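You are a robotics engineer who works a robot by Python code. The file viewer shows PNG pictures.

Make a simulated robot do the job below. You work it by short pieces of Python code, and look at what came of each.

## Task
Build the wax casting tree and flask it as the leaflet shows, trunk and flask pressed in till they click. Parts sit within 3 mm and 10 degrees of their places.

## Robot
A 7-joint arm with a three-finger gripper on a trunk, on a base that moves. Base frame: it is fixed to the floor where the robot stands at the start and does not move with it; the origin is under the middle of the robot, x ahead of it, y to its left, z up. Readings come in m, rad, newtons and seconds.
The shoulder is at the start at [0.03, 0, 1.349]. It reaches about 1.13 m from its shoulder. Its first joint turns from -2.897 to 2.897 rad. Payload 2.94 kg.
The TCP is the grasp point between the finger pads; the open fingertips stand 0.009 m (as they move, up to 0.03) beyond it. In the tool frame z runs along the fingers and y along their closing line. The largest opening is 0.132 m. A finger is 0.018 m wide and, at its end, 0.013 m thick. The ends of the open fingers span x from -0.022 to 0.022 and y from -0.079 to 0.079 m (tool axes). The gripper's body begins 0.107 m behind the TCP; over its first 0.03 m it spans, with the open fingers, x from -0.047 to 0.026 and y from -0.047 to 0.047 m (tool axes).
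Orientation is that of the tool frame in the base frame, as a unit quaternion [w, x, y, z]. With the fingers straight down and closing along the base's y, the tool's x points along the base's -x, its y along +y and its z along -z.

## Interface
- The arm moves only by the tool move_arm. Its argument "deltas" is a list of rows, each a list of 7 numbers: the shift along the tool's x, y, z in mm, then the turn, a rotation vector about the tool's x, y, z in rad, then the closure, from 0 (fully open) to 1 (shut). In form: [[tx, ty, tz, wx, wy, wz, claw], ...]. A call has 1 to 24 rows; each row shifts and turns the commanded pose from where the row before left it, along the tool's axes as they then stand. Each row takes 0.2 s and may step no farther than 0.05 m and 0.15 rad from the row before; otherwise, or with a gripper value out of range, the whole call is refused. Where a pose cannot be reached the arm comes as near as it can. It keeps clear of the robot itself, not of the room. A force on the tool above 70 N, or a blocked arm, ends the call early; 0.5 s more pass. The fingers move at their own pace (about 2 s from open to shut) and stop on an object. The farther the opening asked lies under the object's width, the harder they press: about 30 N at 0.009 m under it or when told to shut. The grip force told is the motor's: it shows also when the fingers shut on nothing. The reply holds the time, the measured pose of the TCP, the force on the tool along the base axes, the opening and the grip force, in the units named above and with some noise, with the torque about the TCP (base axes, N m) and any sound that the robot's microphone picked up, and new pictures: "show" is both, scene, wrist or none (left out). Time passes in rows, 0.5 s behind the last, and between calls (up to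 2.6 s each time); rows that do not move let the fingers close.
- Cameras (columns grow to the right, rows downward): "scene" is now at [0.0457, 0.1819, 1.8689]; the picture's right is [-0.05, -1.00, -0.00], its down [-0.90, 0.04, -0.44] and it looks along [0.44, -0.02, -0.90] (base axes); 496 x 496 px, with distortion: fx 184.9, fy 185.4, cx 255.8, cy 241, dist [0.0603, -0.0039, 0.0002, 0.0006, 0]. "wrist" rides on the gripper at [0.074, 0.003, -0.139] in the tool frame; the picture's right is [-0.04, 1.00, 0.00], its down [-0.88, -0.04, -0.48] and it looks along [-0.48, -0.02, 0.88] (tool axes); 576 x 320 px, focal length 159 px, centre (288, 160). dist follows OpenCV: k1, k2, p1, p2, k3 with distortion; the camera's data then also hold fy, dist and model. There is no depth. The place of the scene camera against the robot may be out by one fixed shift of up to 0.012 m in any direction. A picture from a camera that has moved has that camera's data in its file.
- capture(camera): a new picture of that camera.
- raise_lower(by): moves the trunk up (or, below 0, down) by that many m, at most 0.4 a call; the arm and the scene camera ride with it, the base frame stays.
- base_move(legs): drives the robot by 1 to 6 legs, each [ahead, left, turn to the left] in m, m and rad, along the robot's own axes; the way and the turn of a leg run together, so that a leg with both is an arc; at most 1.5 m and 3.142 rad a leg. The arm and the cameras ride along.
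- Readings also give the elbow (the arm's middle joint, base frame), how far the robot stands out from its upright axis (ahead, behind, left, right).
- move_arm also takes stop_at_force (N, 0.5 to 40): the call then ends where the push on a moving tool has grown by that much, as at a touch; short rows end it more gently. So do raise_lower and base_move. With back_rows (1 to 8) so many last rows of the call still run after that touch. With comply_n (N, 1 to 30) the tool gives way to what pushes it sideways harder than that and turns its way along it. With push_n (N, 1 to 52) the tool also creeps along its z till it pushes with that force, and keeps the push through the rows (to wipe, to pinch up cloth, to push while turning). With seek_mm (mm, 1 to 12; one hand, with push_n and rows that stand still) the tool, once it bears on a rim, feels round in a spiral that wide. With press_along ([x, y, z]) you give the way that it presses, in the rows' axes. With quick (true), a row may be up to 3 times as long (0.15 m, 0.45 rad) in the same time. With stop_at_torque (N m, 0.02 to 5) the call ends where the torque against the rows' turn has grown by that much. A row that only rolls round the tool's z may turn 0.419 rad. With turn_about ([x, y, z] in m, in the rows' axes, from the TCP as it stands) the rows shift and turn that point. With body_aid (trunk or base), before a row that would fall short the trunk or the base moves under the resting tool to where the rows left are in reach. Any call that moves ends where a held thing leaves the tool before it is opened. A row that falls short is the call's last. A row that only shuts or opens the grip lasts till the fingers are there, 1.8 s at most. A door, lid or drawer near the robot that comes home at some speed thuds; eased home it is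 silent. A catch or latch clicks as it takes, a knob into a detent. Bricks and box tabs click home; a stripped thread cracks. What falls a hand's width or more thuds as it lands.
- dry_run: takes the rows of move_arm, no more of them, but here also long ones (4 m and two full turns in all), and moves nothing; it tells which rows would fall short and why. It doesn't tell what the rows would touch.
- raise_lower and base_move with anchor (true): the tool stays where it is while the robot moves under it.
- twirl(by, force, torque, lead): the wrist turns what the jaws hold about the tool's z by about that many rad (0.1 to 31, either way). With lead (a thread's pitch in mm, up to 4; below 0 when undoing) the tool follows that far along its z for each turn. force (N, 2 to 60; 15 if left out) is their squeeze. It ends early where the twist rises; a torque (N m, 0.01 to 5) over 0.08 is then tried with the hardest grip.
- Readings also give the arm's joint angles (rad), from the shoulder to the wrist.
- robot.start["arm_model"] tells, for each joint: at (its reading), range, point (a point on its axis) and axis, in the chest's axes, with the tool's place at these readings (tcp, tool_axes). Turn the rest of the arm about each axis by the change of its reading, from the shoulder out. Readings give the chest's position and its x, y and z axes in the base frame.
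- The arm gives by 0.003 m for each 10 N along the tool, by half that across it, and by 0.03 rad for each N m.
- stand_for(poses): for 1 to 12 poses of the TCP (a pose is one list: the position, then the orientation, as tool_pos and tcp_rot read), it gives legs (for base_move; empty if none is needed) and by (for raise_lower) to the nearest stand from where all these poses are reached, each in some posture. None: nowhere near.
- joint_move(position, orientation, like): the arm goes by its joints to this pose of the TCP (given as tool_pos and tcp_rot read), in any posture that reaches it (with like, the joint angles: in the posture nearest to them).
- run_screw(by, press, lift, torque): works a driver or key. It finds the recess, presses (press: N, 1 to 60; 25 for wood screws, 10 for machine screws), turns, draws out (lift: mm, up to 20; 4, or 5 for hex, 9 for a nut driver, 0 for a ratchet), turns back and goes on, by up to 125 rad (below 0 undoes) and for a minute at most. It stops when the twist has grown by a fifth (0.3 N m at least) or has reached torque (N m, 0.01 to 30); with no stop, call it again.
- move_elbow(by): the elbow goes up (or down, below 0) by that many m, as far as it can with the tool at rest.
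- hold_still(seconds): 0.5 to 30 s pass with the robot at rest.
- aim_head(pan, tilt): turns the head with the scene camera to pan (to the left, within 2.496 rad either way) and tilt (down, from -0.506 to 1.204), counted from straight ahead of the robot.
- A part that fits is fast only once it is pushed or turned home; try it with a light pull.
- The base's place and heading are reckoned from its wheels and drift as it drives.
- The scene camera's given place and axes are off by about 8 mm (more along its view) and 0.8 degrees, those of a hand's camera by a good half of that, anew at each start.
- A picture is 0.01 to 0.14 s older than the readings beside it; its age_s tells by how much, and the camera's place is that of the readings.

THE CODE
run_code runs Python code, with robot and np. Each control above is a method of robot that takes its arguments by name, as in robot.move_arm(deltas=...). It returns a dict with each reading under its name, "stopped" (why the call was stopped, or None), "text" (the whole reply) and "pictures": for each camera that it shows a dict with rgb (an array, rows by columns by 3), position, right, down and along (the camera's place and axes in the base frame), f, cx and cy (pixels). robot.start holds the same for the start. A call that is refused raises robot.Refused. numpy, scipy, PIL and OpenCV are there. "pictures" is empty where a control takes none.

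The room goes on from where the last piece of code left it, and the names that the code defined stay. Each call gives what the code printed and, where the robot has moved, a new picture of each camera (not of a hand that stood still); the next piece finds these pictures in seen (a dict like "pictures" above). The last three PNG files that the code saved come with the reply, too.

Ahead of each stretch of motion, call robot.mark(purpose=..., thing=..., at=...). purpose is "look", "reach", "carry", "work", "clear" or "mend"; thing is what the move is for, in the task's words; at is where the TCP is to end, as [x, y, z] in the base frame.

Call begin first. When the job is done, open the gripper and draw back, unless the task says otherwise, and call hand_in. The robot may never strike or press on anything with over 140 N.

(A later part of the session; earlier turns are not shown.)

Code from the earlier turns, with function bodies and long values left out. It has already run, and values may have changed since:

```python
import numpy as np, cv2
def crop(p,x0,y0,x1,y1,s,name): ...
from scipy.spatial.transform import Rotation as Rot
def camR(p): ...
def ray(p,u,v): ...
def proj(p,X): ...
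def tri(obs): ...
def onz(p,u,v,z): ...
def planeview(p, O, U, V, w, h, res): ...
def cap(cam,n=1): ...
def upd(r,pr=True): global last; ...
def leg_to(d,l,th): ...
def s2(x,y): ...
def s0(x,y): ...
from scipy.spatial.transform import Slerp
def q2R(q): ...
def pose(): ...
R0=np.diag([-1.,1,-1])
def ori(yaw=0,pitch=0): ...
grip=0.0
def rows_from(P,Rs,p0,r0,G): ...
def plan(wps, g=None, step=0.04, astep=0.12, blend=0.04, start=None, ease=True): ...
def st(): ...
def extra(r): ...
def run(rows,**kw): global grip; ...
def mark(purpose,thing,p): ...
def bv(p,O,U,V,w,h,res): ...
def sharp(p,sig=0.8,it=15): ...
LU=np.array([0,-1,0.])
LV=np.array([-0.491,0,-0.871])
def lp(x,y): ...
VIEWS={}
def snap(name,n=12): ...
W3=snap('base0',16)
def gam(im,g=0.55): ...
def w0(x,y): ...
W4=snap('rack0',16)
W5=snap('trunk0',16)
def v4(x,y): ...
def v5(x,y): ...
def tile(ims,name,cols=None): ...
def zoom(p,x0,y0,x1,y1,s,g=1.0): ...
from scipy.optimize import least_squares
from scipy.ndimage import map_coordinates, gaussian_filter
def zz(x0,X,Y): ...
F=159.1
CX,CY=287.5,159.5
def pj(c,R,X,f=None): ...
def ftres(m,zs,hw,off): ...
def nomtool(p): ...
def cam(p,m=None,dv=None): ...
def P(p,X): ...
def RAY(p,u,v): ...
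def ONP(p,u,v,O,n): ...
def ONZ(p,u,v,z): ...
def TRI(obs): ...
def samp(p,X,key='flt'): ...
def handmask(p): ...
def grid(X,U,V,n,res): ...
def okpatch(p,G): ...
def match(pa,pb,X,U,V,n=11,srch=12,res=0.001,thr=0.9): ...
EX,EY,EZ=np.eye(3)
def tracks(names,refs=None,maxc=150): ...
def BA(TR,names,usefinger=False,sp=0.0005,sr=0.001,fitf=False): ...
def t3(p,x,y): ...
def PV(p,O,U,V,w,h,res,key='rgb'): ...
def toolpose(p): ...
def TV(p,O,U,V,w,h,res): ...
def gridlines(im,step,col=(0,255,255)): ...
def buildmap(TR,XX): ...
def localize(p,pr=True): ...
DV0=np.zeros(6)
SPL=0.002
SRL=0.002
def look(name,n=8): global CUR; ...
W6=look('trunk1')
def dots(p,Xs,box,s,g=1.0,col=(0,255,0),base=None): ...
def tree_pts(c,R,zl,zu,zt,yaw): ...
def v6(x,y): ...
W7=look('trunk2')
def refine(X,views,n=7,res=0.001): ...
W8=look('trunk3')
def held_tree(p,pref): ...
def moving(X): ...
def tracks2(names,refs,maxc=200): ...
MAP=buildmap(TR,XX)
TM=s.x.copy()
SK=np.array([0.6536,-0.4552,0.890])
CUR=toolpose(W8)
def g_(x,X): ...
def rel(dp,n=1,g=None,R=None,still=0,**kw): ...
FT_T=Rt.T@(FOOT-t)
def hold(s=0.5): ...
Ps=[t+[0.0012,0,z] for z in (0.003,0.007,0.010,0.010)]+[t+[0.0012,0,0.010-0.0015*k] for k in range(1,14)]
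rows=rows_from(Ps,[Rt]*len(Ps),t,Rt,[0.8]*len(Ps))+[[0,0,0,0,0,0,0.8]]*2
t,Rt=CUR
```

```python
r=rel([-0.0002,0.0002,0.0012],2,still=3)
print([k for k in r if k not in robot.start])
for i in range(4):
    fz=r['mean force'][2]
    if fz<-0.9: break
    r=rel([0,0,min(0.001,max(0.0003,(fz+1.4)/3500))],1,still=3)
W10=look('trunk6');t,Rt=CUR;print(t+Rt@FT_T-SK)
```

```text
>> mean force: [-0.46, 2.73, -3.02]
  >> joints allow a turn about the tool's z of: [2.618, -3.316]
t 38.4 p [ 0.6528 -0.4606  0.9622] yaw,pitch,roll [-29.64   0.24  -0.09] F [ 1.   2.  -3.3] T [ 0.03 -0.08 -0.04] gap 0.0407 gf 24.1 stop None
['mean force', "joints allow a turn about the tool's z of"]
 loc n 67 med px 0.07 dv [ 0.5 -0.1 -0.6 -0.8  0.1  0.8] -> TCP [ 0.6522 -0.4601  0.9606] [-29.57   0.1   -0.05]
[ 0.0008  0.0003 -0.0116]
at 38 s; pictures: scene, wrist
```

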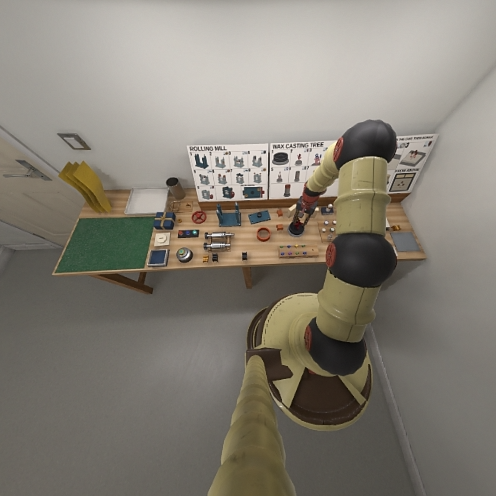

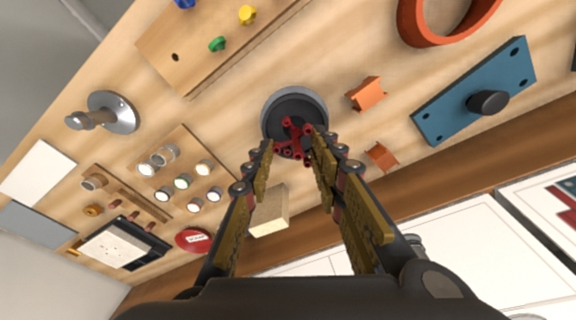

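```python
t,Rt=CUR;W10=VIEWS['trunk6']
mark('clear','wax trunk',t+[0,0,0.04])
Ps=[t+[0,0,z] for z in (-0.0008,-0.0008,0.008,0.024,0.04)]
run(rows_from(Ps,[Rt]*5,t,Rt,[0.8,0.6,0.6,0.6,0.6]))
W11=look('tree0',16)
f=held_tree(W10,W7)
tp={k:f(X) for k,X in tree_pts(TM[:2],*TM[2:]).items()}
print(tp)
tile([dots(W11,list(tp.values()),(255,95,335,175),14,.7)],'a.png')
```

```text
>> joints allow a turn about the tool's z of: [2.618, -3.316]
t 40.3 p [ 0.6539 -0.4602  1.0016] yaw,pitch,roll [-29.41   0.24  -0.09] F [ 0.5  0.2 -0.1] T [-0.01 -0.02 -0.01] gap 0.0529 gf 0.2 stop None
 loc n 62 med px 0.08 dv [-0.6  1.4 -0.4 -0.8 -0.6  0.8] -> TCP [ 0.6541 -0.4601  1.0021] [-29.55   0.14  -0.07]
{'top': array([ 0.6543, -0.4552,  0.9595]), 'U0': array([ 0.676 , -0.455 ,  0.9437]), 'U120': array([ 0.6433, -0.4364,  0.9438]), 'U240': array([ 0.6435, -0.474 ,  0.9437]), 'L60': array([ 0.665 , -0.4362,  0.9111]), 'L180': array([ 0.6325, -0.4552,  0.9112]), 'L300': array([ 0.6652, -0.4739,  0.9111])}
at 40 s; pictures: scene, wrist, a.png
```

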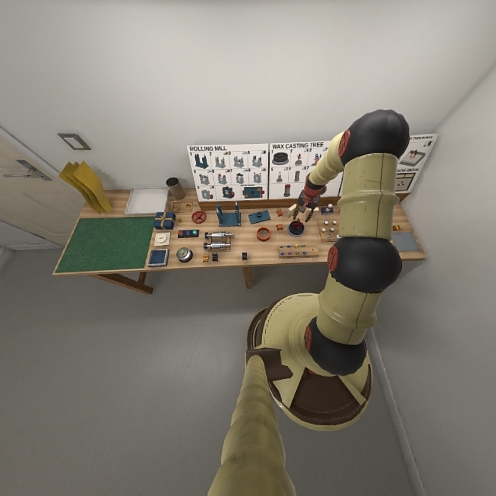

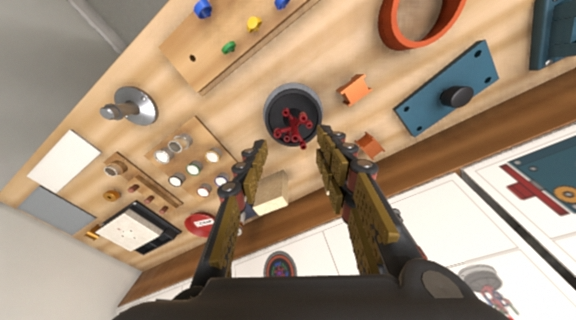

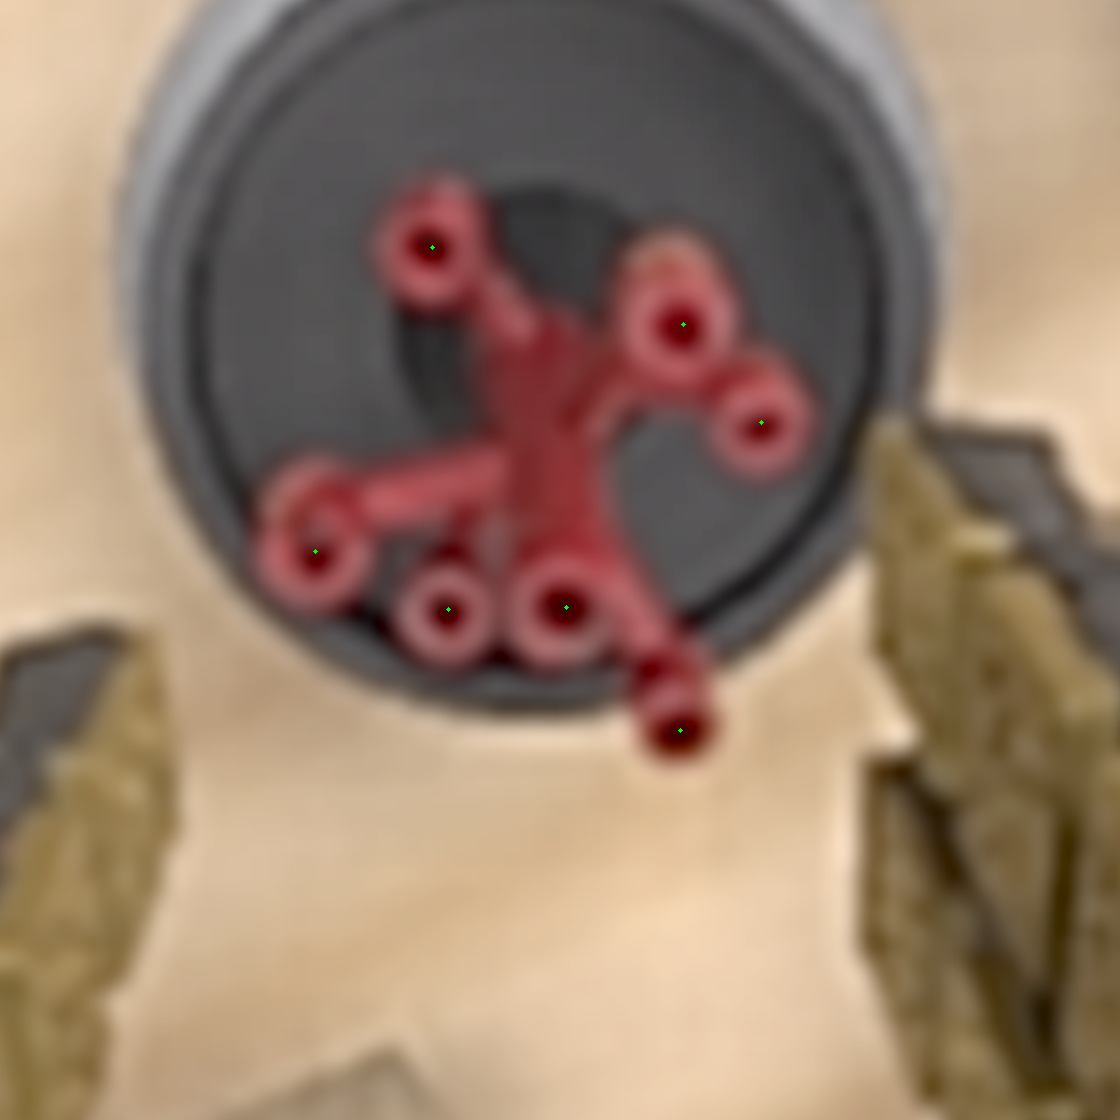

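```python
TREE=tree_pts([0.6542,-0.4551],0.0217,0.9111,0.9437,0.9595,0.3)
def ring_sdf(Q,Ro,w,th=0.0018,ls=0.003,rs=0.002):
    # ring frame: x normal of the ring plane, z up, origin at the ring's centre
    r=np.hypot(Q[...,1],Q[...,2]);a=np.abs(r-(Ro-th/2))-th/2;b=np.abs(Q[...,0])-w/2
    d=np.hypot(np.maximum(a,0),np.maximum(b,0))+np.minimum(np.maximum(a,b),0)
    a=np.hypot(Q[...,0],Q[...,1])-rs;b=np.abs(Q[...,2]+Ro+ls/2-0.0005)-ls/2-0.0005
    return np.minimum(d,np.hypot(np.maximum(a,0),np.maximum(b,0))+np.minimum(np.maximum(a,b),0))
def render(p,box,C,Rr,ss=2,blur=0.75,**k):
    c,R=cam(p);u=box[0]-.5+(np.arange((box[2]-box[0])*ss)+.5)/ss;v=box[1]-.5+(np.arange((box[3]-box[1])*ss)+.5)/ss
    D=np.stack(np.broadcast_arrays((u[None]-CX)/F,(v[:,None]-CY)/F,1.),-1)@R.T;D/=np.linalg.norm(D,axis=-1,keepdims=True)
    tt=np.linalg.norm(C-c)+np.linspace(-0.014,0.024,64)
    Q=((c-C)@Rr).astype(np.float32)+(D@Rr).astype(np.float32)[:,:,None,:]*tt.astype(np.float32)[None,None,:,None]
    sd=ring_sdf(Q,**k).min(-1);al=1/(1+np.exp(np.clip(sd/0.00012,-30,30)))
    if not blur: return al
    return gaussian_filter(al.astype(float),blur*ss).reshape(len(v)//ss,ss,len(u)//ss,ss).mean((1,3))
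def boxaround(p,C,r=0.015):
    uv=P(p,C+np.array([[a*0.006,b*r,c*r] for a in(-1,1) for b in(-1,1) for c in(-1,1)]))
    return (max(0,int(uv[:,0].min())-1),max(0,int(uv[:,1].min())-1),min(576,int(uv[:,0].max())+3),min(320,int(uv[:,1].max())+3))
def ringR(yaw,lean=0,roll=0): return Rot.from_euler('ZYX',[yaw,lean,roll],degrees=True).as_matrix()
def fitring(C0,views,w0,fix=None,show=True):
    data=[]
    for p in views:
        b=boxaround(p,C0)
        if b[3]-b[1]<8 or b[2]-b[0]<8: continue
        im=p['flt'][b[1]:b[3],b[0]:b[2],0];mk=1-handmask(p)[b[1]:b[3],b[0]:b[2]]
        if mk.mean()<0.6: continue
        bg=np.percentile(im[mk>0],65);al=np.clip((bg-im)/(bg*0.62),0,1);data.append((p,b,al,mk))
    def res(x):
        o=[((render(p,b,x[:3],ringR(x[3]),Ro=x[4],w=x[5])-al)*mk).ravel() for p,b,al,mk in data]
        return np.r_[np.concatenate(o),[] if fix is None else (x[4:6]-fix)/1e-5]
    x0=np.r_[C0,0,0.0105,w0];sc=np.array([1e-3]*3+[3,1e-3,1e-3])
    s=least_squares(lambda y:res(x0+(y-1)*sc),np.ones(6),diff_step=0.03,max_nfev=15);x=x0+(s.x-1)*sc
    return x,[(p,b) for p,b,_,_ in data]
def outline(p,box,C,Rr,s=10,g=0.8,base=None,col=(255,255,0),**k):
    im=np.ascontiguousarray(zoom(sharp(p,.7,3),*box,s,g)) if base is None else base
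    al=cv2.resize(render(p,box,C,Rr,ss=4,blur=0,**k).astype(np.float32),im.shape[1::-1],interpolation=cv2.INTER_LINEAR)
    cs,_=cv2.findContours((al>.5).astype(np.uint8),cv2.RETR_LIST,cv2.CHAIN_APPROX_NONE);cv2.drawContours(im,cs,-1,col,1);return im
RINGS={};ims=[]
for n,d,l,w in [('B1',.486,-.476,.007),('B2',.53,-.392,.007),('B3',.486,-.35,.007),('G1',.53,-.476,.004),('G2',.486,-.434,.004),('G3',.53,-.35,.004)]:
    x,vs=fitring(np.array([d,l,0.882]),[W3,W4,W5,W6,W7,W8,W11],w);RINGS[n]=x;print(n,x,len(vs))
    if n in('B1','G1'): ims+=[outline(p,b,x[:3],ringR(x[3]),s=8,Ro=x[4],w=x[5]) for p,b in vs]
tile(ims,'a.png',4)
```

```text
B1 [ 0.4853 -0.4776  0.8804 -0.9156  0.0107  0.0076] 6
B2 [ 0.5285 -0.3931  0.8819 -0.2514  0.0107  0.0072] 7
B3 [ 0.4843 -0.3513  0.8774 -2.2039  0.0135  0.0079] 4
G1 [ 0.5296 -0.4772  0.8809 -0.831   0.0103  0.0054] 5
G2 [ 0.4852 -0.4347  0.8785 -2.0254  0.0108  0.0052] 4
G3 [ 0.5278 -0.3522  0.8822 -3.0437  0.0114  0.0049] 5
at 40 s; pictures: a.png
```

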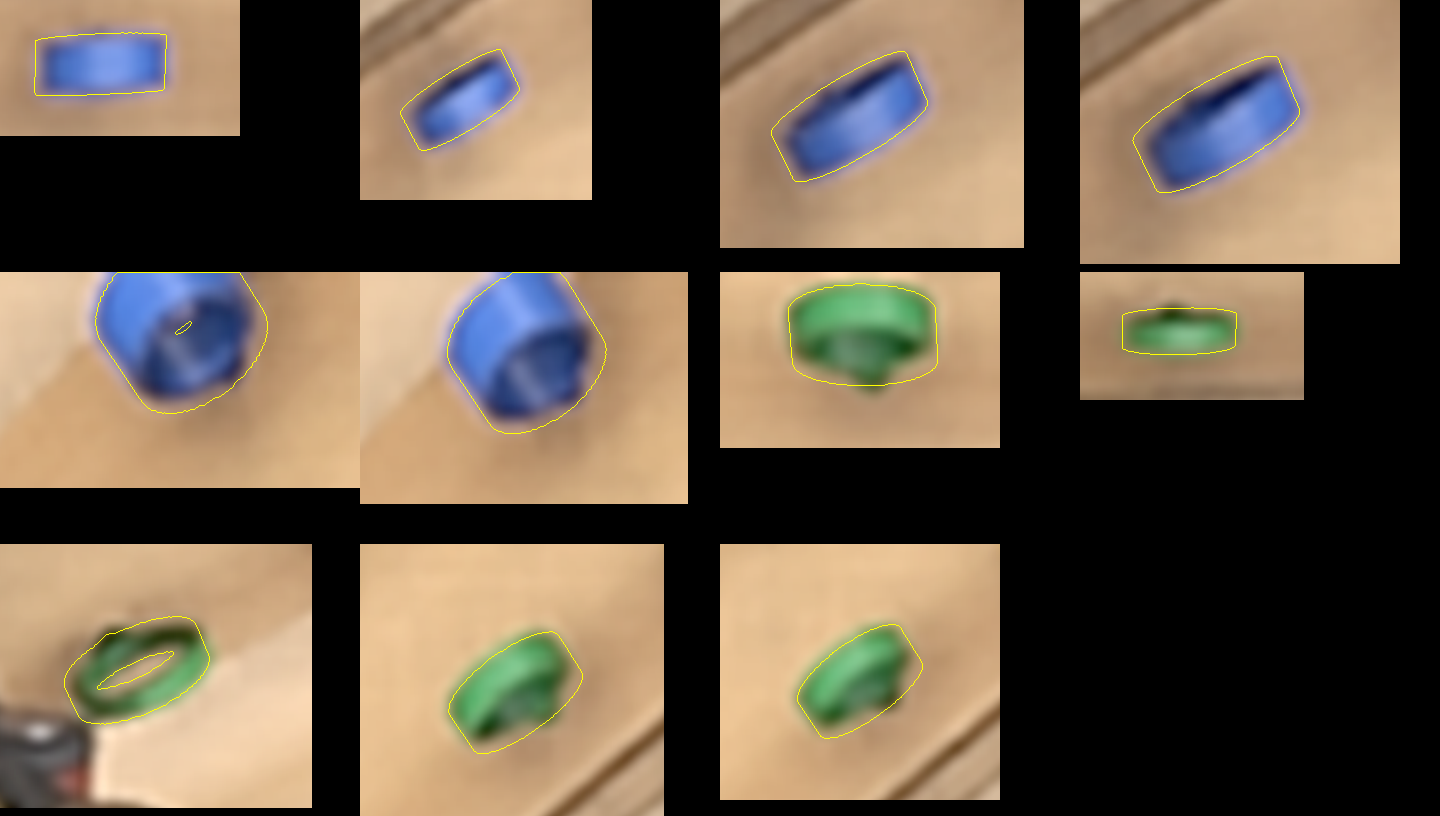

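```python
def clo(gap): return float(np.clip(1-gap/0.1322,0,1))
x=RINGS['B1'];tg=np.r_[x[:2],0.926]
mark('reach','blue ring',np.r_[x[:2],0.912])
rows,end=plan([((0.56,-0.47,0.99),ori(-65)),(np.r_[x[:2],0.955],ori(-90)),(tg,ori(-90))],g=clo(0.02),start=CUR,step=0.03,blend=0.04)
print(robot.dry_run(deltas=rows)['text']);run(rows)
W12=look('b1_0',12)
def fitring(C0,views,w0,fix=None,show=True,yaw0=0):
    data=[]
    for p in views:
        b=boxaround(p,C0)
        if b[3]-b[1]<8 or b[2]-b[0]<8: continue
        im=p['flt'][b[1]:b[3],b[0]:b[2],0];mk=1-handmask(p)[b[1]:b[3],b[0]:b[2]]
        if mk.mean()<0.6: continue
        bg=np.percentile(im[mk>0],65);al=np.clip((0.88*bg-im)/(bg*0.5),0,1);data.append((p,b,al,mk))
    def res(x):
        o=[((render(p,b,x[:3],ringR(x[3]),blur=0.6,Ro=x[4],w=x[5],rs=0.0028)-al)*mk).ravel() for p,b,al,mk in data]
        return np.r_[np.concatenate(o),[] if fix is None else (x[4:6]-fix)/1e-5]
    x0=np.r_[C0,yaw0,0.0105,w0];sc=np.array([1e-3]*3+[3,1e-3,1e-3])
    s=least_squares(lambda y:res(x0+(y-1)*sc),np.ones(6),diff_step=0.03,max_nfev=15);x=x0+(s.x-1)*sc
    return x,[(p,b) for p,b,_,_ in data]
im=outline(W12,(255,95,335,175),x[:3],ringR(0),s=14,Ro=0.0103,w=0.007)
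tile([im],'a.png')
```

```text
every row is in reach
  >> joints allow a turn about the tool's z of: [1.571, -4.363]
t 42.9 p [ 0.483  -0.4778  0.9236] yaw,pitch,roll [-90.09   0.16  -0.02] F [-0.4  0.  -0.2] T [0.   0.01 0.02] gap 0.02 gf 0.1 stop None
 loc n 8 med px 0.09 dv [-0.8  3.5  0.8  4.2 -0.4 -2.9] -> TCP [ 0.4841 -0.4747  0.925 ] [-90.34  -0.05   0.14]
at 43 s; pictures: scene, wrist, a.png
```

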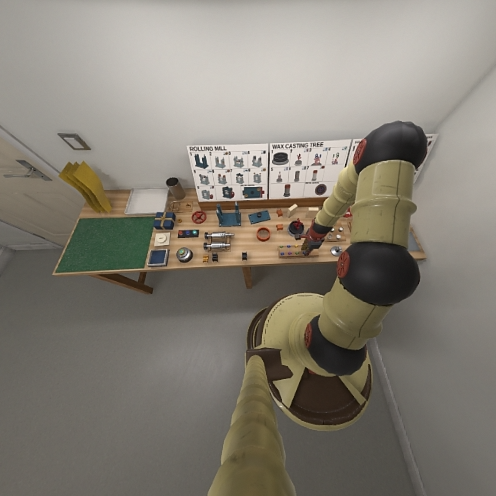

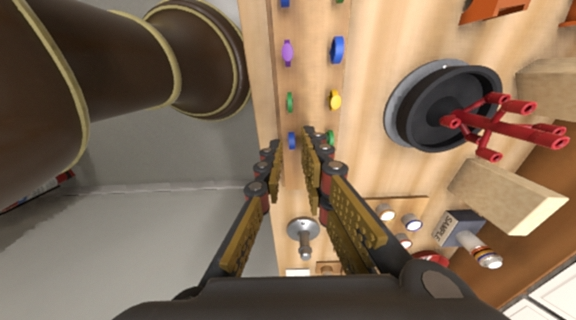

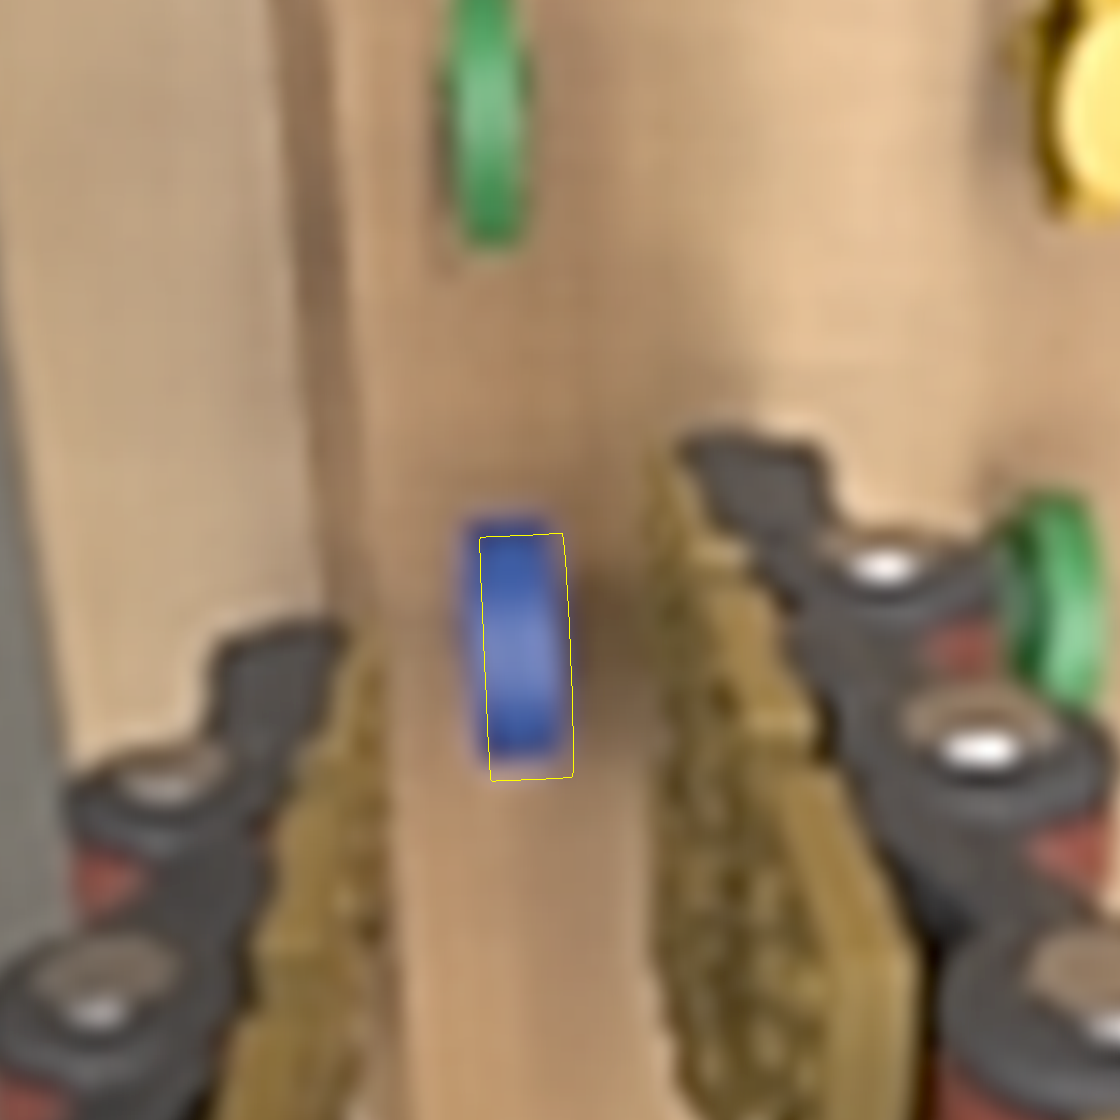

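```python
for n in RINGS:
    x,vs=fitring(np.r_[RINGS[n][:2],0.8815],[W3,W4,W5,W6,W7,W8,W11],0.007 if n[0]=='B' else 0.004);RINGS[n]=x;print(n,x,len(vs))
W12['dv']=np.zeros(6)
tile([dots(W12,list(TREE.values())+[SK],(430,80,576,170),11,.7)],'a.png')
ims=[]
for n in ('B1','B2','G2','G1'):
    x=RINGS[n];ims.append(outline(W12,boxaround(W12,x[:3]),x[:3],ringR(x[3]),s=14,Ro=x[4],w=x[5]))
tile(ims,'b.png');print(toolpose(W12))
```

```text
B1 [ 0.4853 -0.4775  0.8812 -0.2696  0.0102  0.007 ] 6
B2 [ 0.5285 -0.393   0.8821 -0.0042  0.0103  0.0065] 7
B3 [ 0.4843 -0.3512  0.8785 -1.597   0.0126  0.0069] 4
G1 [ 0.5295 -0.4772  0.8817 -0.196   0.01    0.0043] 5
G2 [ 0.485  -0.4351  0.8803  0.4582  0.0103  0.0039] 4
G3 [ 0.528  -0.3516  0.8827 -1.8575  0.0105  0.0043] 5
(array([ 0.485 , -0.4782,  0.9241]), array([[ 0.003 ,  1.    ,  0.0021],
       [ 1.    , -0.003 , -0.0034],
       [-0.0034,  0.0021, -1.    ]]))
at 43 s; pictures: a.png, b.png
```

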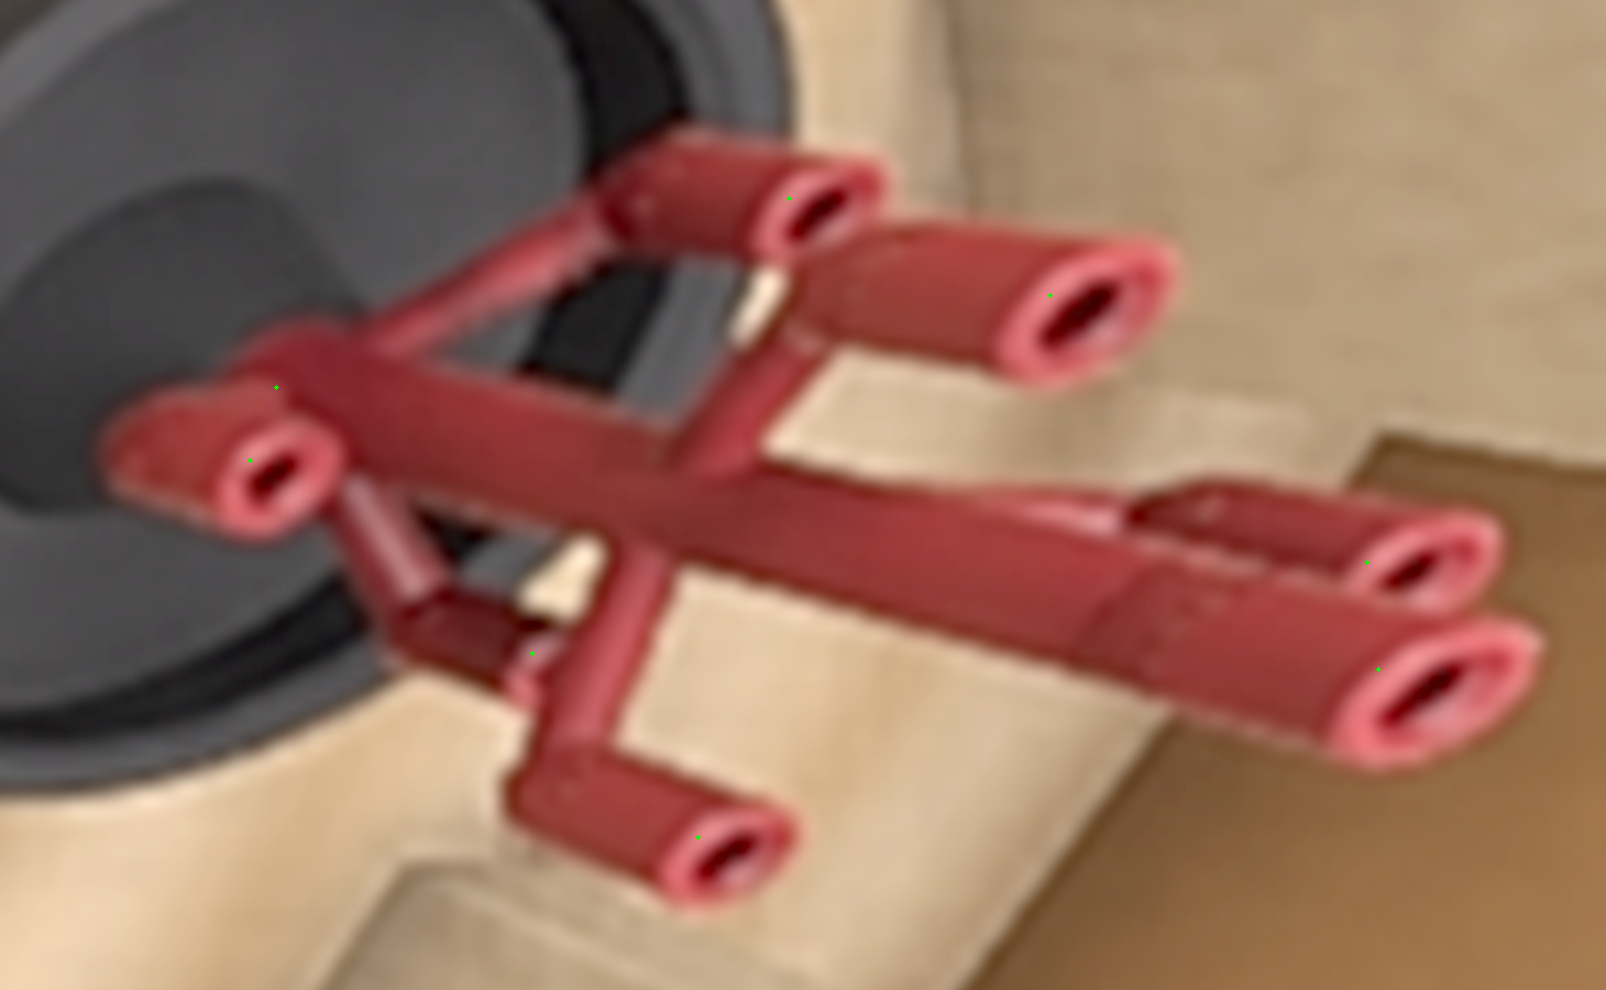

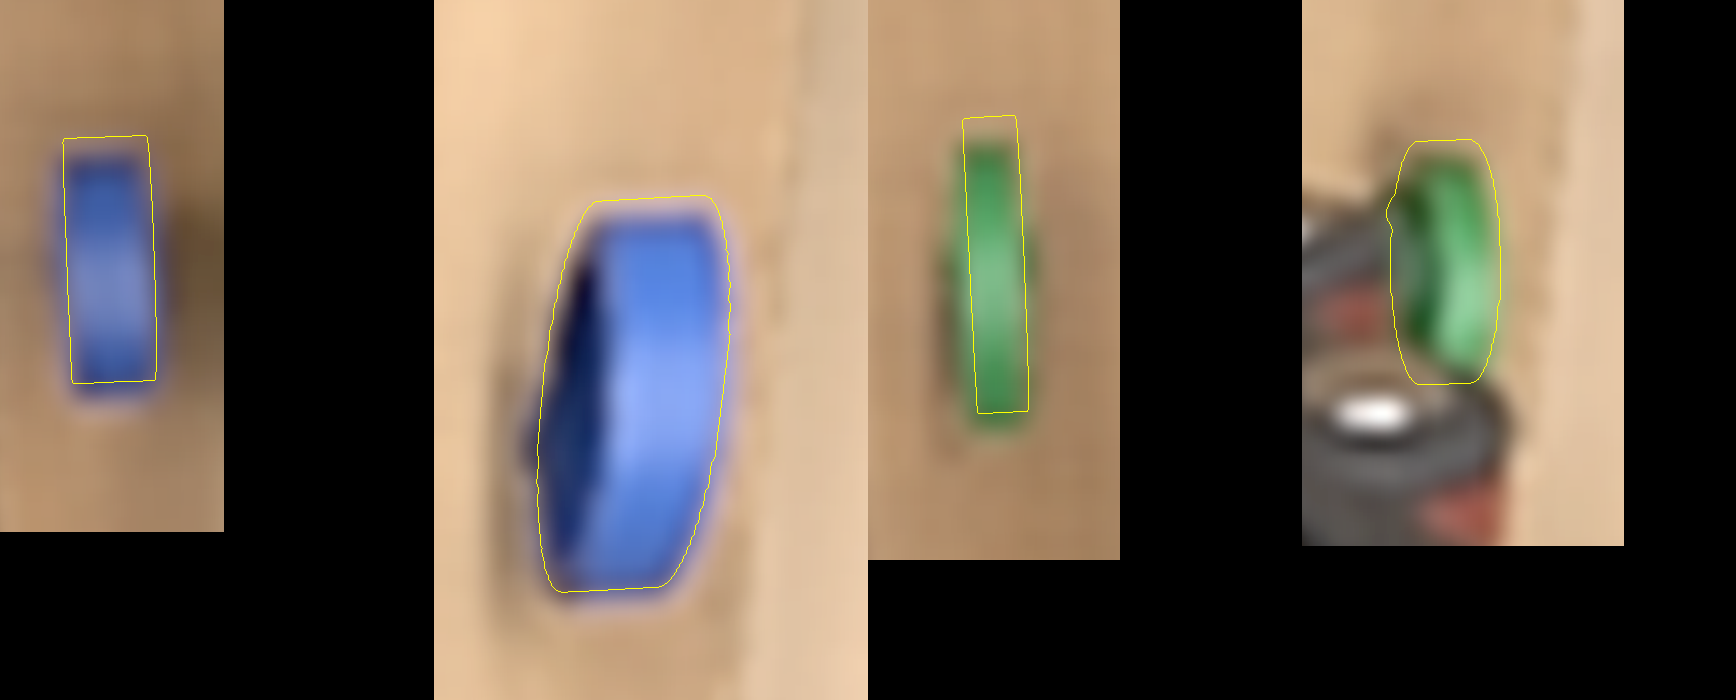

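```python
W12['dv']=np.zeros(6)
lm=[(RINGS[n][:3],P(W12,RINGS[n][:3])[0]+np.array(o)/14) for n,o in [('B1',(-2,19)),('B2',(0,13)),('G2',(-2,22)),('G1',(0,15))]]
cu={'L180':(277,477),'L60':(820,210),'U120':(1087,313),'U240':(729,859),'U0':(1425,566),'top':(1437,695)}
def res(x):
    c=cam(W12,None,x[:6])
    return np.r_[np.concatenate([(pj(*c,X)[0]-uv)/0.3 for X,uv in lm]),np.concatenate([(pj(*c,TREE[k]+[0,0,x[6+'LUt'.index(k[0])]])[0]-[430+a/11-.5,80+b/11-.5])/0.3 for k,(a,b) in cu.items()]),x[:3]/0.001,x[3:6]/0.0012,x[6:]/0.002]
s=least_squares(res,np.zeros(9),x_scale=0.001);print(s.x*1000,np.round(s.fun,1));W12['dv']=s.x[:6];CUR=toolpose(W12);print(CUR)
c=cam(W12)[0];C=np.array([0.6542,-0.4551,0]);n=C-c;n[2]=0;n/=np.linalg.norm(n);U=np.cross(n,EZ)
tile([gridlines(gam(PV(sharp(W12,.7,3),C-0.035*U+[0,0,0.975],U,-EZ,0.07,0.1,0.0001),.7),50)],'a.png')
t,Rt=CUR;print('ring in tool',Rt.T@(RINGS['B1'][:3]-t))
for (X,Y),xx in [((650,432),0.0212),((380,622),0.0083)]:
    print(Rt.T@(ONP(W12,255+X/14-.5,95+Y/14-.5,t+Rt[:,0]*xx,Rt[:,0])-t))
```

```text
[ 0.1658  0.8344 -1.5501  0.9991  0.5803 -2.6872  0.9772  0.8104  1.0412] [ 0.3 -0.5 -0.2 -0.3 -0.2 -1.4  0.5  0.2 -1.  -0.7  0.9 -0.4  1.9 -0.9  0.8 -0.4 -3.1  4.   0.1 -0.6  0.2  0.8 -1.6  0.8  0.5 -2.2  0.5  0.4  0.5]
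(array([ 0.4852, -0.4773,  0.9226]), array([[ 0.0057,  1.    ,  0.0015],
       [ 1.    , -0.0057, -0.0024],
       [-0.0024,  0.0015, -1.    ]]))
ring in tool [-0.0001  0.0001  0.0414]
[0.0212 0.0103 0.0281]
[ 0.0083 -0.0101  0.0257]
at 43 s; pictures: a.png
```

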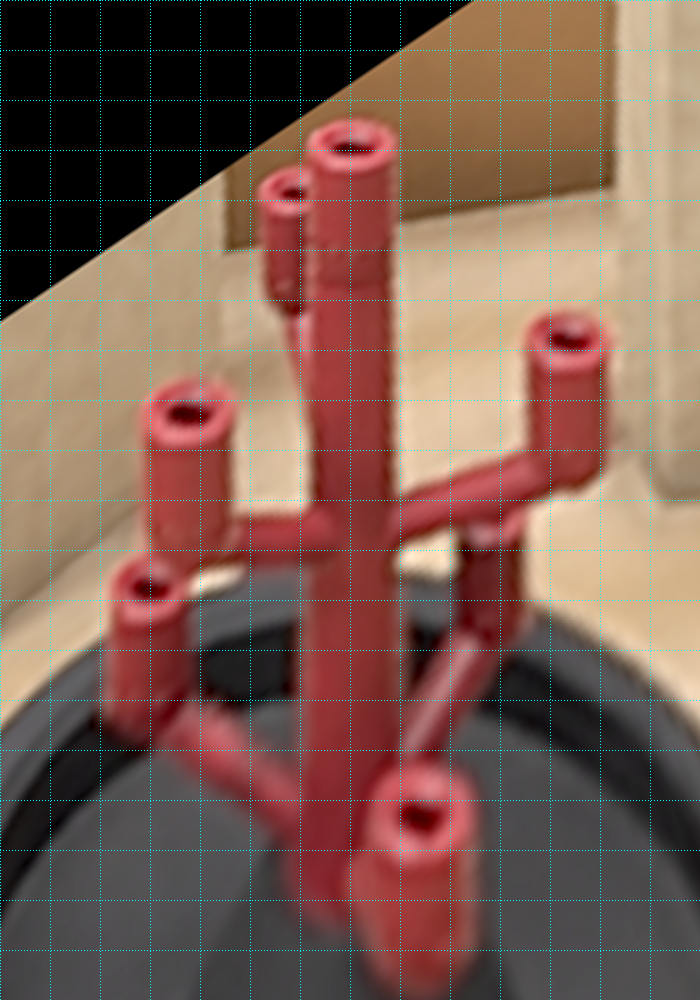

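```python
TREE=tree_pts([0.6542,-0.4551],0.0217,0.912,0.9445,0.9605,0.3)
t,Rt=CUR;Rg=ori(-90);tg=np.r_[RINGS['B1'][:2],0.8815+0.0302]
mark('reach','blue ring',tg)
rows,end=plan([(tg,Rg)],g=clo(0.015),start=CUR,step=0.006)
rows+=[[0,0,0,0,0,0,clo(0.015)],[0,0,0,0,0,0,clo(0.003)],[0,0,0,0,0,0,clo(0.003)]]
run(rows)
W13=snap('b1_1',12);W13['dv']=np.zeros(6);print(toolpose(W13))
tile([zoom(sharp(W13,.7,3),255,105,335,185,14,.7)],'a.png')
```

```text
>> mean force: [-0.14, 0.12, 0.04]
  >> joints allow a turn about the tool's z of: [1.745, -4.363]
t 45.2 p [ 0.4832 -0.4789  0.9137] yaw,pitch,roll [-89.68  -0.19  -0.13] F [ 1.  -0.7  0.5] T [-0.01 -0.06  0.02] gap 0.0071 gf 11.7 stop None
(array([ 0.4833, -0.4793,  0.9144]), array([[-0.0051,  1.    , -0.0019],
       [ 1.    ,  0.0052,  0.0068],
       [ 0.0068, -0.0018, -1.    ]]))
at 45 s; pictures: scene, wrist, a.png
```

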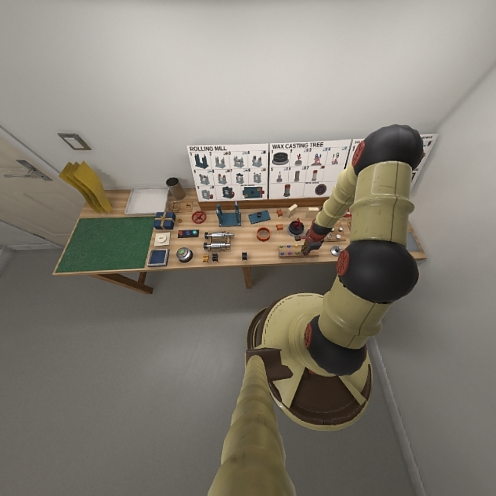

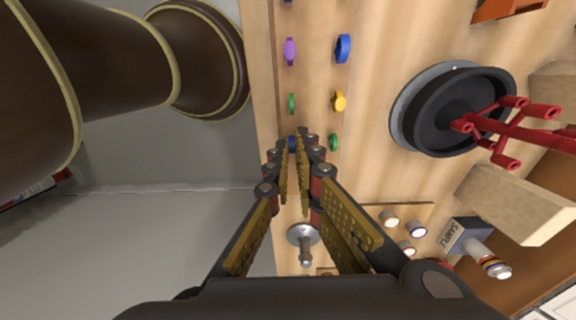

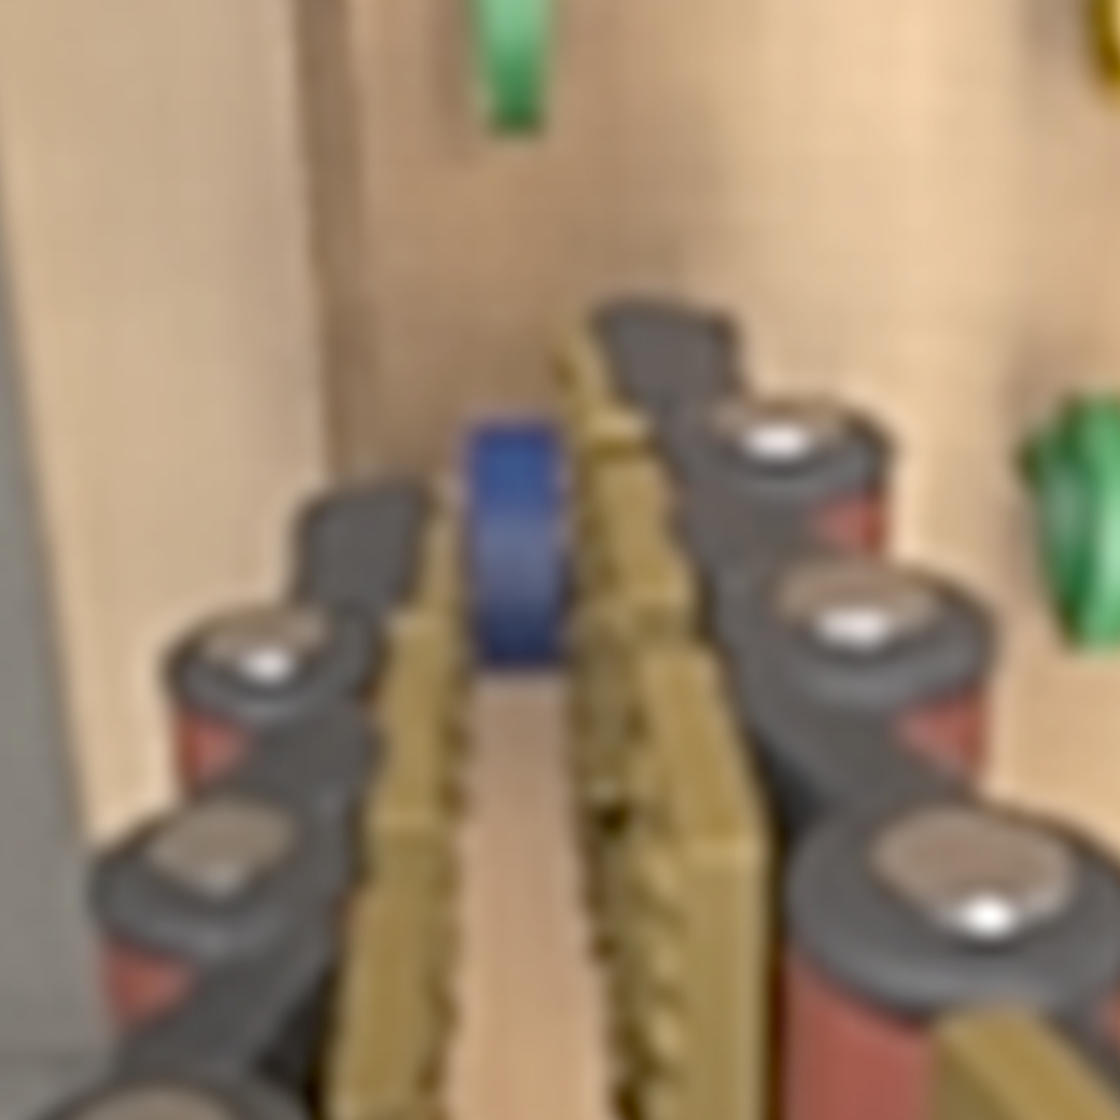

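```python
PT,e=TRI([t3(W4,1134,169),t3(W5,1110,171),(W12,287,55.3)]);print(PT,e)
YT,e=TRI([t3(W4,1018,289),t3(W5,1057,315),(W12,335.5,101.5)]);print(YT,e)
KEYS=['base0','rack0','trunk0','trunk1','trunk2','trunk3','trunk6','tree0','b1_0','leaf2']
def landmarks():
    L=[];
    for X,n in MAP:
        if all(np.linalg.norm(X-Y)>0.006 for Y in L): L.append(X)
    return L+[RINGS[n][:3] for n in RINGS if n not in GONE and n not in('B3','G3')]+[TREE[k] for k in TREE]+[YT]+([PT] if 'P' not in GONE else [])+EXTRA
GONE=set(['B1']);EXTRA=[]
def handmask(p):
    m=np.zeros((320,576),np.uint8);g=p['gap']
    A={0.007:([(288,137),(288,205),(262,230),(238,280),(190,290),(250,185),(266,146)],[(295,124),(295,165),(303,218),(350,280),(430,265),(342,165),(318,130)]),
       0.053:([(268,137),(270,158),(245,215),(235,280),(185,290),(214,185),(238,145)],[(314,122),(313,165),(333,214),(358,280),(430,265),(382,160),(345,126)]),
       0.1323:([(225,147),(230,168),(175,238),(212,282),(155,300),(118,218),(185,158)],[(363,127),(354,172),(385,214),(412,250),(470,270),(500,185),(410,133)])}
    a,b=(0.007,0.053) if g<0.053 else (0.053,0.1323);k=(g-a)/(b-a)
    for i in (0,1): cv2.fillPoly(m,[np.int32(np.array(A[a][i])*(1-k)+np.array(A[b][i])*k)],1)
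    cv2.fillPoly(m,[np.int32([(105,320),(140,296),(208,272),(395,268),(415,254),(470,268),(520,320)])],1)
    return cv2.dilate(m,np.ones((5,5),np.uint8))
def localize(p,pr=True,keys=None):
    keys=keys or KEYS;c=cam(p)[0];cand=[]
    for X in landmarks():
        U,V=(LU,LV) if X[0]>0.8 and X[2]>0.94 else (EX,EY);G=grid(X,U,V,11,0.001)
        if not okpatch(p,G): continue
        d=(X-c)/np.linalg.norm(X-c)
        ks=sorted(keys,key=lambda n:-d@((X-cam(VIEWS[n])[0])/np.linalg.norm(X-cam(VIEWS[n])[0])))
        ks=[n for n in ks[:6] if okpatch(VIEWS[n],G)][:3]
        cand.append((X,U,V,ks))
    for rep in range(2):
        Xs=[];uv=[]
        for X,U,V,ks in cand:
            for n in ks:
                m_=match(VIEWS[n],p,X,U,V,srch=9 if rep==0 else 4,thr=0.93)
                if m_ is not None: Xs.append(X);uv.append(m_);break
        if len(Xs)<5: print('few features',len(Xs));return toolpose(p)
        Xs=np.array(Xs);uv=np.array(uv)
        def res(d):
            o=((pj(*cam(p,None,d),Xs)-uv)/0.25).ravel();o=np.sign(o)*np.sqrt(2*np.log1p(o*o/2))
            return np.r_[o,(d[:3]-DV0[:3])/SPL,(d[3:]-DV0[3:])/SRL]
        s=least_squares(res,p.get('dv',np.zeros(6)),x_scale=0.001);p['dv']=s.x
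    t,Rt=toolpose(p);e=Rot.from_matrix(Rt@R0.T).as_euler('ZYX',degrees=True);p['obs']=(Xs,uv)
    if pr: print(' loc n',len(Xs),'med px %.2f'%np.median(np.abs(pj(*cam(p),Xs)-uv)),'dv',np.round(s.x*1000,1),'-> TCP',t,np.round([e[0],-e[1],e[2]],2))
    return t,Rt
SPL=0.001;SRL=0.001
CUR=localize(W13)
def heldring(p,z,box=(286,130,298,160),col='b'):
    # centre of the held ring in the tool frame, from its two ends along the picture's rows
    t,Rt=toolpose(p);xs=np.arange(-0.022,0.022,0.0001)
    G=t+(np.stack(np.broadcast_arrays(xs[:,None],np.array([-.001,0,.001])[None],z),-1))@Rt.T
    a=samp(p,G).mean(1);ch=(a[:,2]-a[:,0]) if col!='g' else (a[:,1]-a[:,0]);ch=ch/(a.sum(1)+150)
    out=[]
    for sl in (slice(220,None),slice(220,None,-1)):
        cc=ch[sl];xx=xs[sl];hi=np.median(cc[40:80]);lo=np.median(cc[170:]);out.append(xx[np.argmax(cc<(hi+lo)/2)])
    c=Rt.T@(cam(p)[0]-t);an=[np.arctan2(x-c[0],z-c[2]) for x in out];am=np.mean(an)
    return np.array([c[0]+np.tan(am)*(z-c[2]),0,z]),(z-c[2])/np.cos(am)*np.sin(abs(an[0]-an[1])/2)
t,Rt=CUR;rc=Rt.T@(np.r_[RINGS['B1'][:2],0.8815]-t);print('ring in tool',rc,heldring(W13,rc[2]))
i1=gridlines(gam(TV(sharp(W13,.7,4),[0.0085,-0.0035-0.03,-0.045],[0,1,0],[0,0,1],0.04,0.08,0.00008),.6),62.5)
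i2=gridlines(gam(TV(sharp(W13,.7,4),[0.0215,0.0035-0.01,-0.045],[0,1,0],[0,0,1],0.04,0.08,0.00008),.6),62.5)
tile([i1,i2],'a.png')
```

```text
[ 0.4842 -0.3954  0.8986] [0.71 1.09 1.  ]
[ 0.5285 -0.4347  0.8935] [0.21 0.4  0.39]
 loc n 7 med px 0.08 dv [ 0.8  1.3 -1.8 -0.5  0.6 -0.9] -> TCP [ 0.4841 -0.478   0.9126] [-89.76  -0.36  -0.14]
ring in tool [0.0003 0.0012 0.0311] (array([0.0002, 0.    , 0.0311]), np.float64(0.00958279346217837))
at 45 s; pictures: a.png
```

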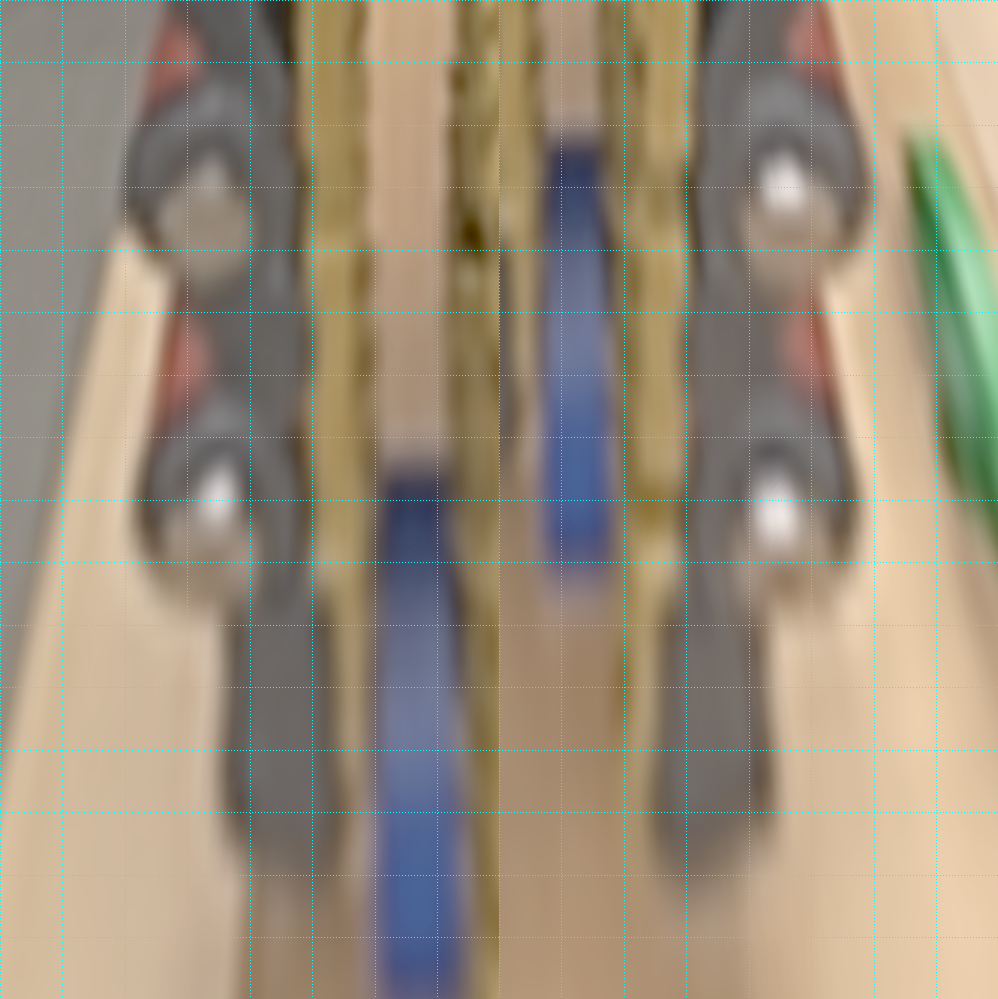

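```python
def Rx(a): return Rot.from_euler('x',a,degrees=True).as_matrix()
RC=np.array([0.0002,0,0.0311])
def pin(): return RC+[0,0,0.0195]
def carry(cup,R,hover=0.008,zsafe=1.022,lat=(0,0),mid=None):
    t,Rt=CUR;tg=TREE[cup]+[0,0,hover]-R@pin();t1=t+np.r_[lat,0]
    r1=rows_from([t1+[0,0,z] for z in (0.003,0.009,0.018)],[Rt]*3,t,Rt,[grip]*3)
    dirv=tg[:2]-t[:2];dirv/=np.linalg.norm(dirv)
    sl=Slerp([0,1],Rot.from_matrix(np.array([Rt,R])))
    r2,e=plan([(t1+[0,0,0.045],Rt),(np.r_[tg[:2]-0.07*dirv,zsafe],sl(0.7).as_matrix()),(np.r_[tg[:2],zsafe+0.004],R),(np.r_[tg[:2],max(tg[2]+0.004,zsafe-0.012)],R)],start=(t1+[0,0,0.018],Rt),step=0.028,astep=0.14,blend=0.025)
    r3,e=plan([(tg,R)],start=e,step=0.014,ease=False)
    rows=r1+r2+r3
    d=robot.dry_run(deltas=rows[:24])['text'];print(len(rows),d)
    if 'every row' in d: run(rows)
def status(p,cup):
    t,Rt=toolpose(p);e=t+Rt@pin()-TREE[cup]
    k=t+Rt@np.array([0,-(p['gap']/2+0.012),-0.004]);rr=np.linalg.norm((k-TREE['top'])[:2])-0.0045;hh=max(0,k[2]-TREE['top'][2])
    print(' pin - cup (mm)',np.round(e*1000,2),'knuckle clearance %.1f'%((np.hypot(rr,hh)-0.007)*1000));return e
def showcup(p,cup,box=(255,100,335,180),s=14):
    t,Rt=toolpose(p)
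    im=dots(p,list(TREE.values()),box,s,.7)
    return dots(p,[t+Rt@RC,t+Rt@pin()],box,s,col=(255,255,0),base=im)
R=ori(-29.7)@Rx(8)
mark('carry','blue ring',TREE['L60']+[0,0,-0.003]-R@pin())
carry('L60',R,lat=(0.0008,0))
W14=look('b1_2');status(W14,'L60');print(heldring(W14,RC[2]))
tile([showcup(W14,'L60')],'a.png')
```

```text
17 every row is in reach
  >> joints allow a turn about the tool's z of: [2.269, -3.665]
t 49.7 p [ 0.6681 -0.429   0.9704] yaw,pitch,roll [-29.77   0.29  -8.27] F [ 0.5 -0.5 -0.3] T [-0.01  0.01 -0.01] gap 0.0071 gf 11.7 stop None
 loc n 44 med px 0.09 dv [-0.6  0.   0.4  0.1 -0.2 -0.6] -> TCP [ 0.6677 -0.4293  0.97  ] [-29.68   0.26  -8.15]
 pin - cup (mm) [-0.78  0.76  7.94] knuckle clearance 11.5
(array([-0.0056,  0.    ,  0.0311]), np.float64(0.005120377648090829))
at 50 s; pictures: scene, wrist, a.png
```

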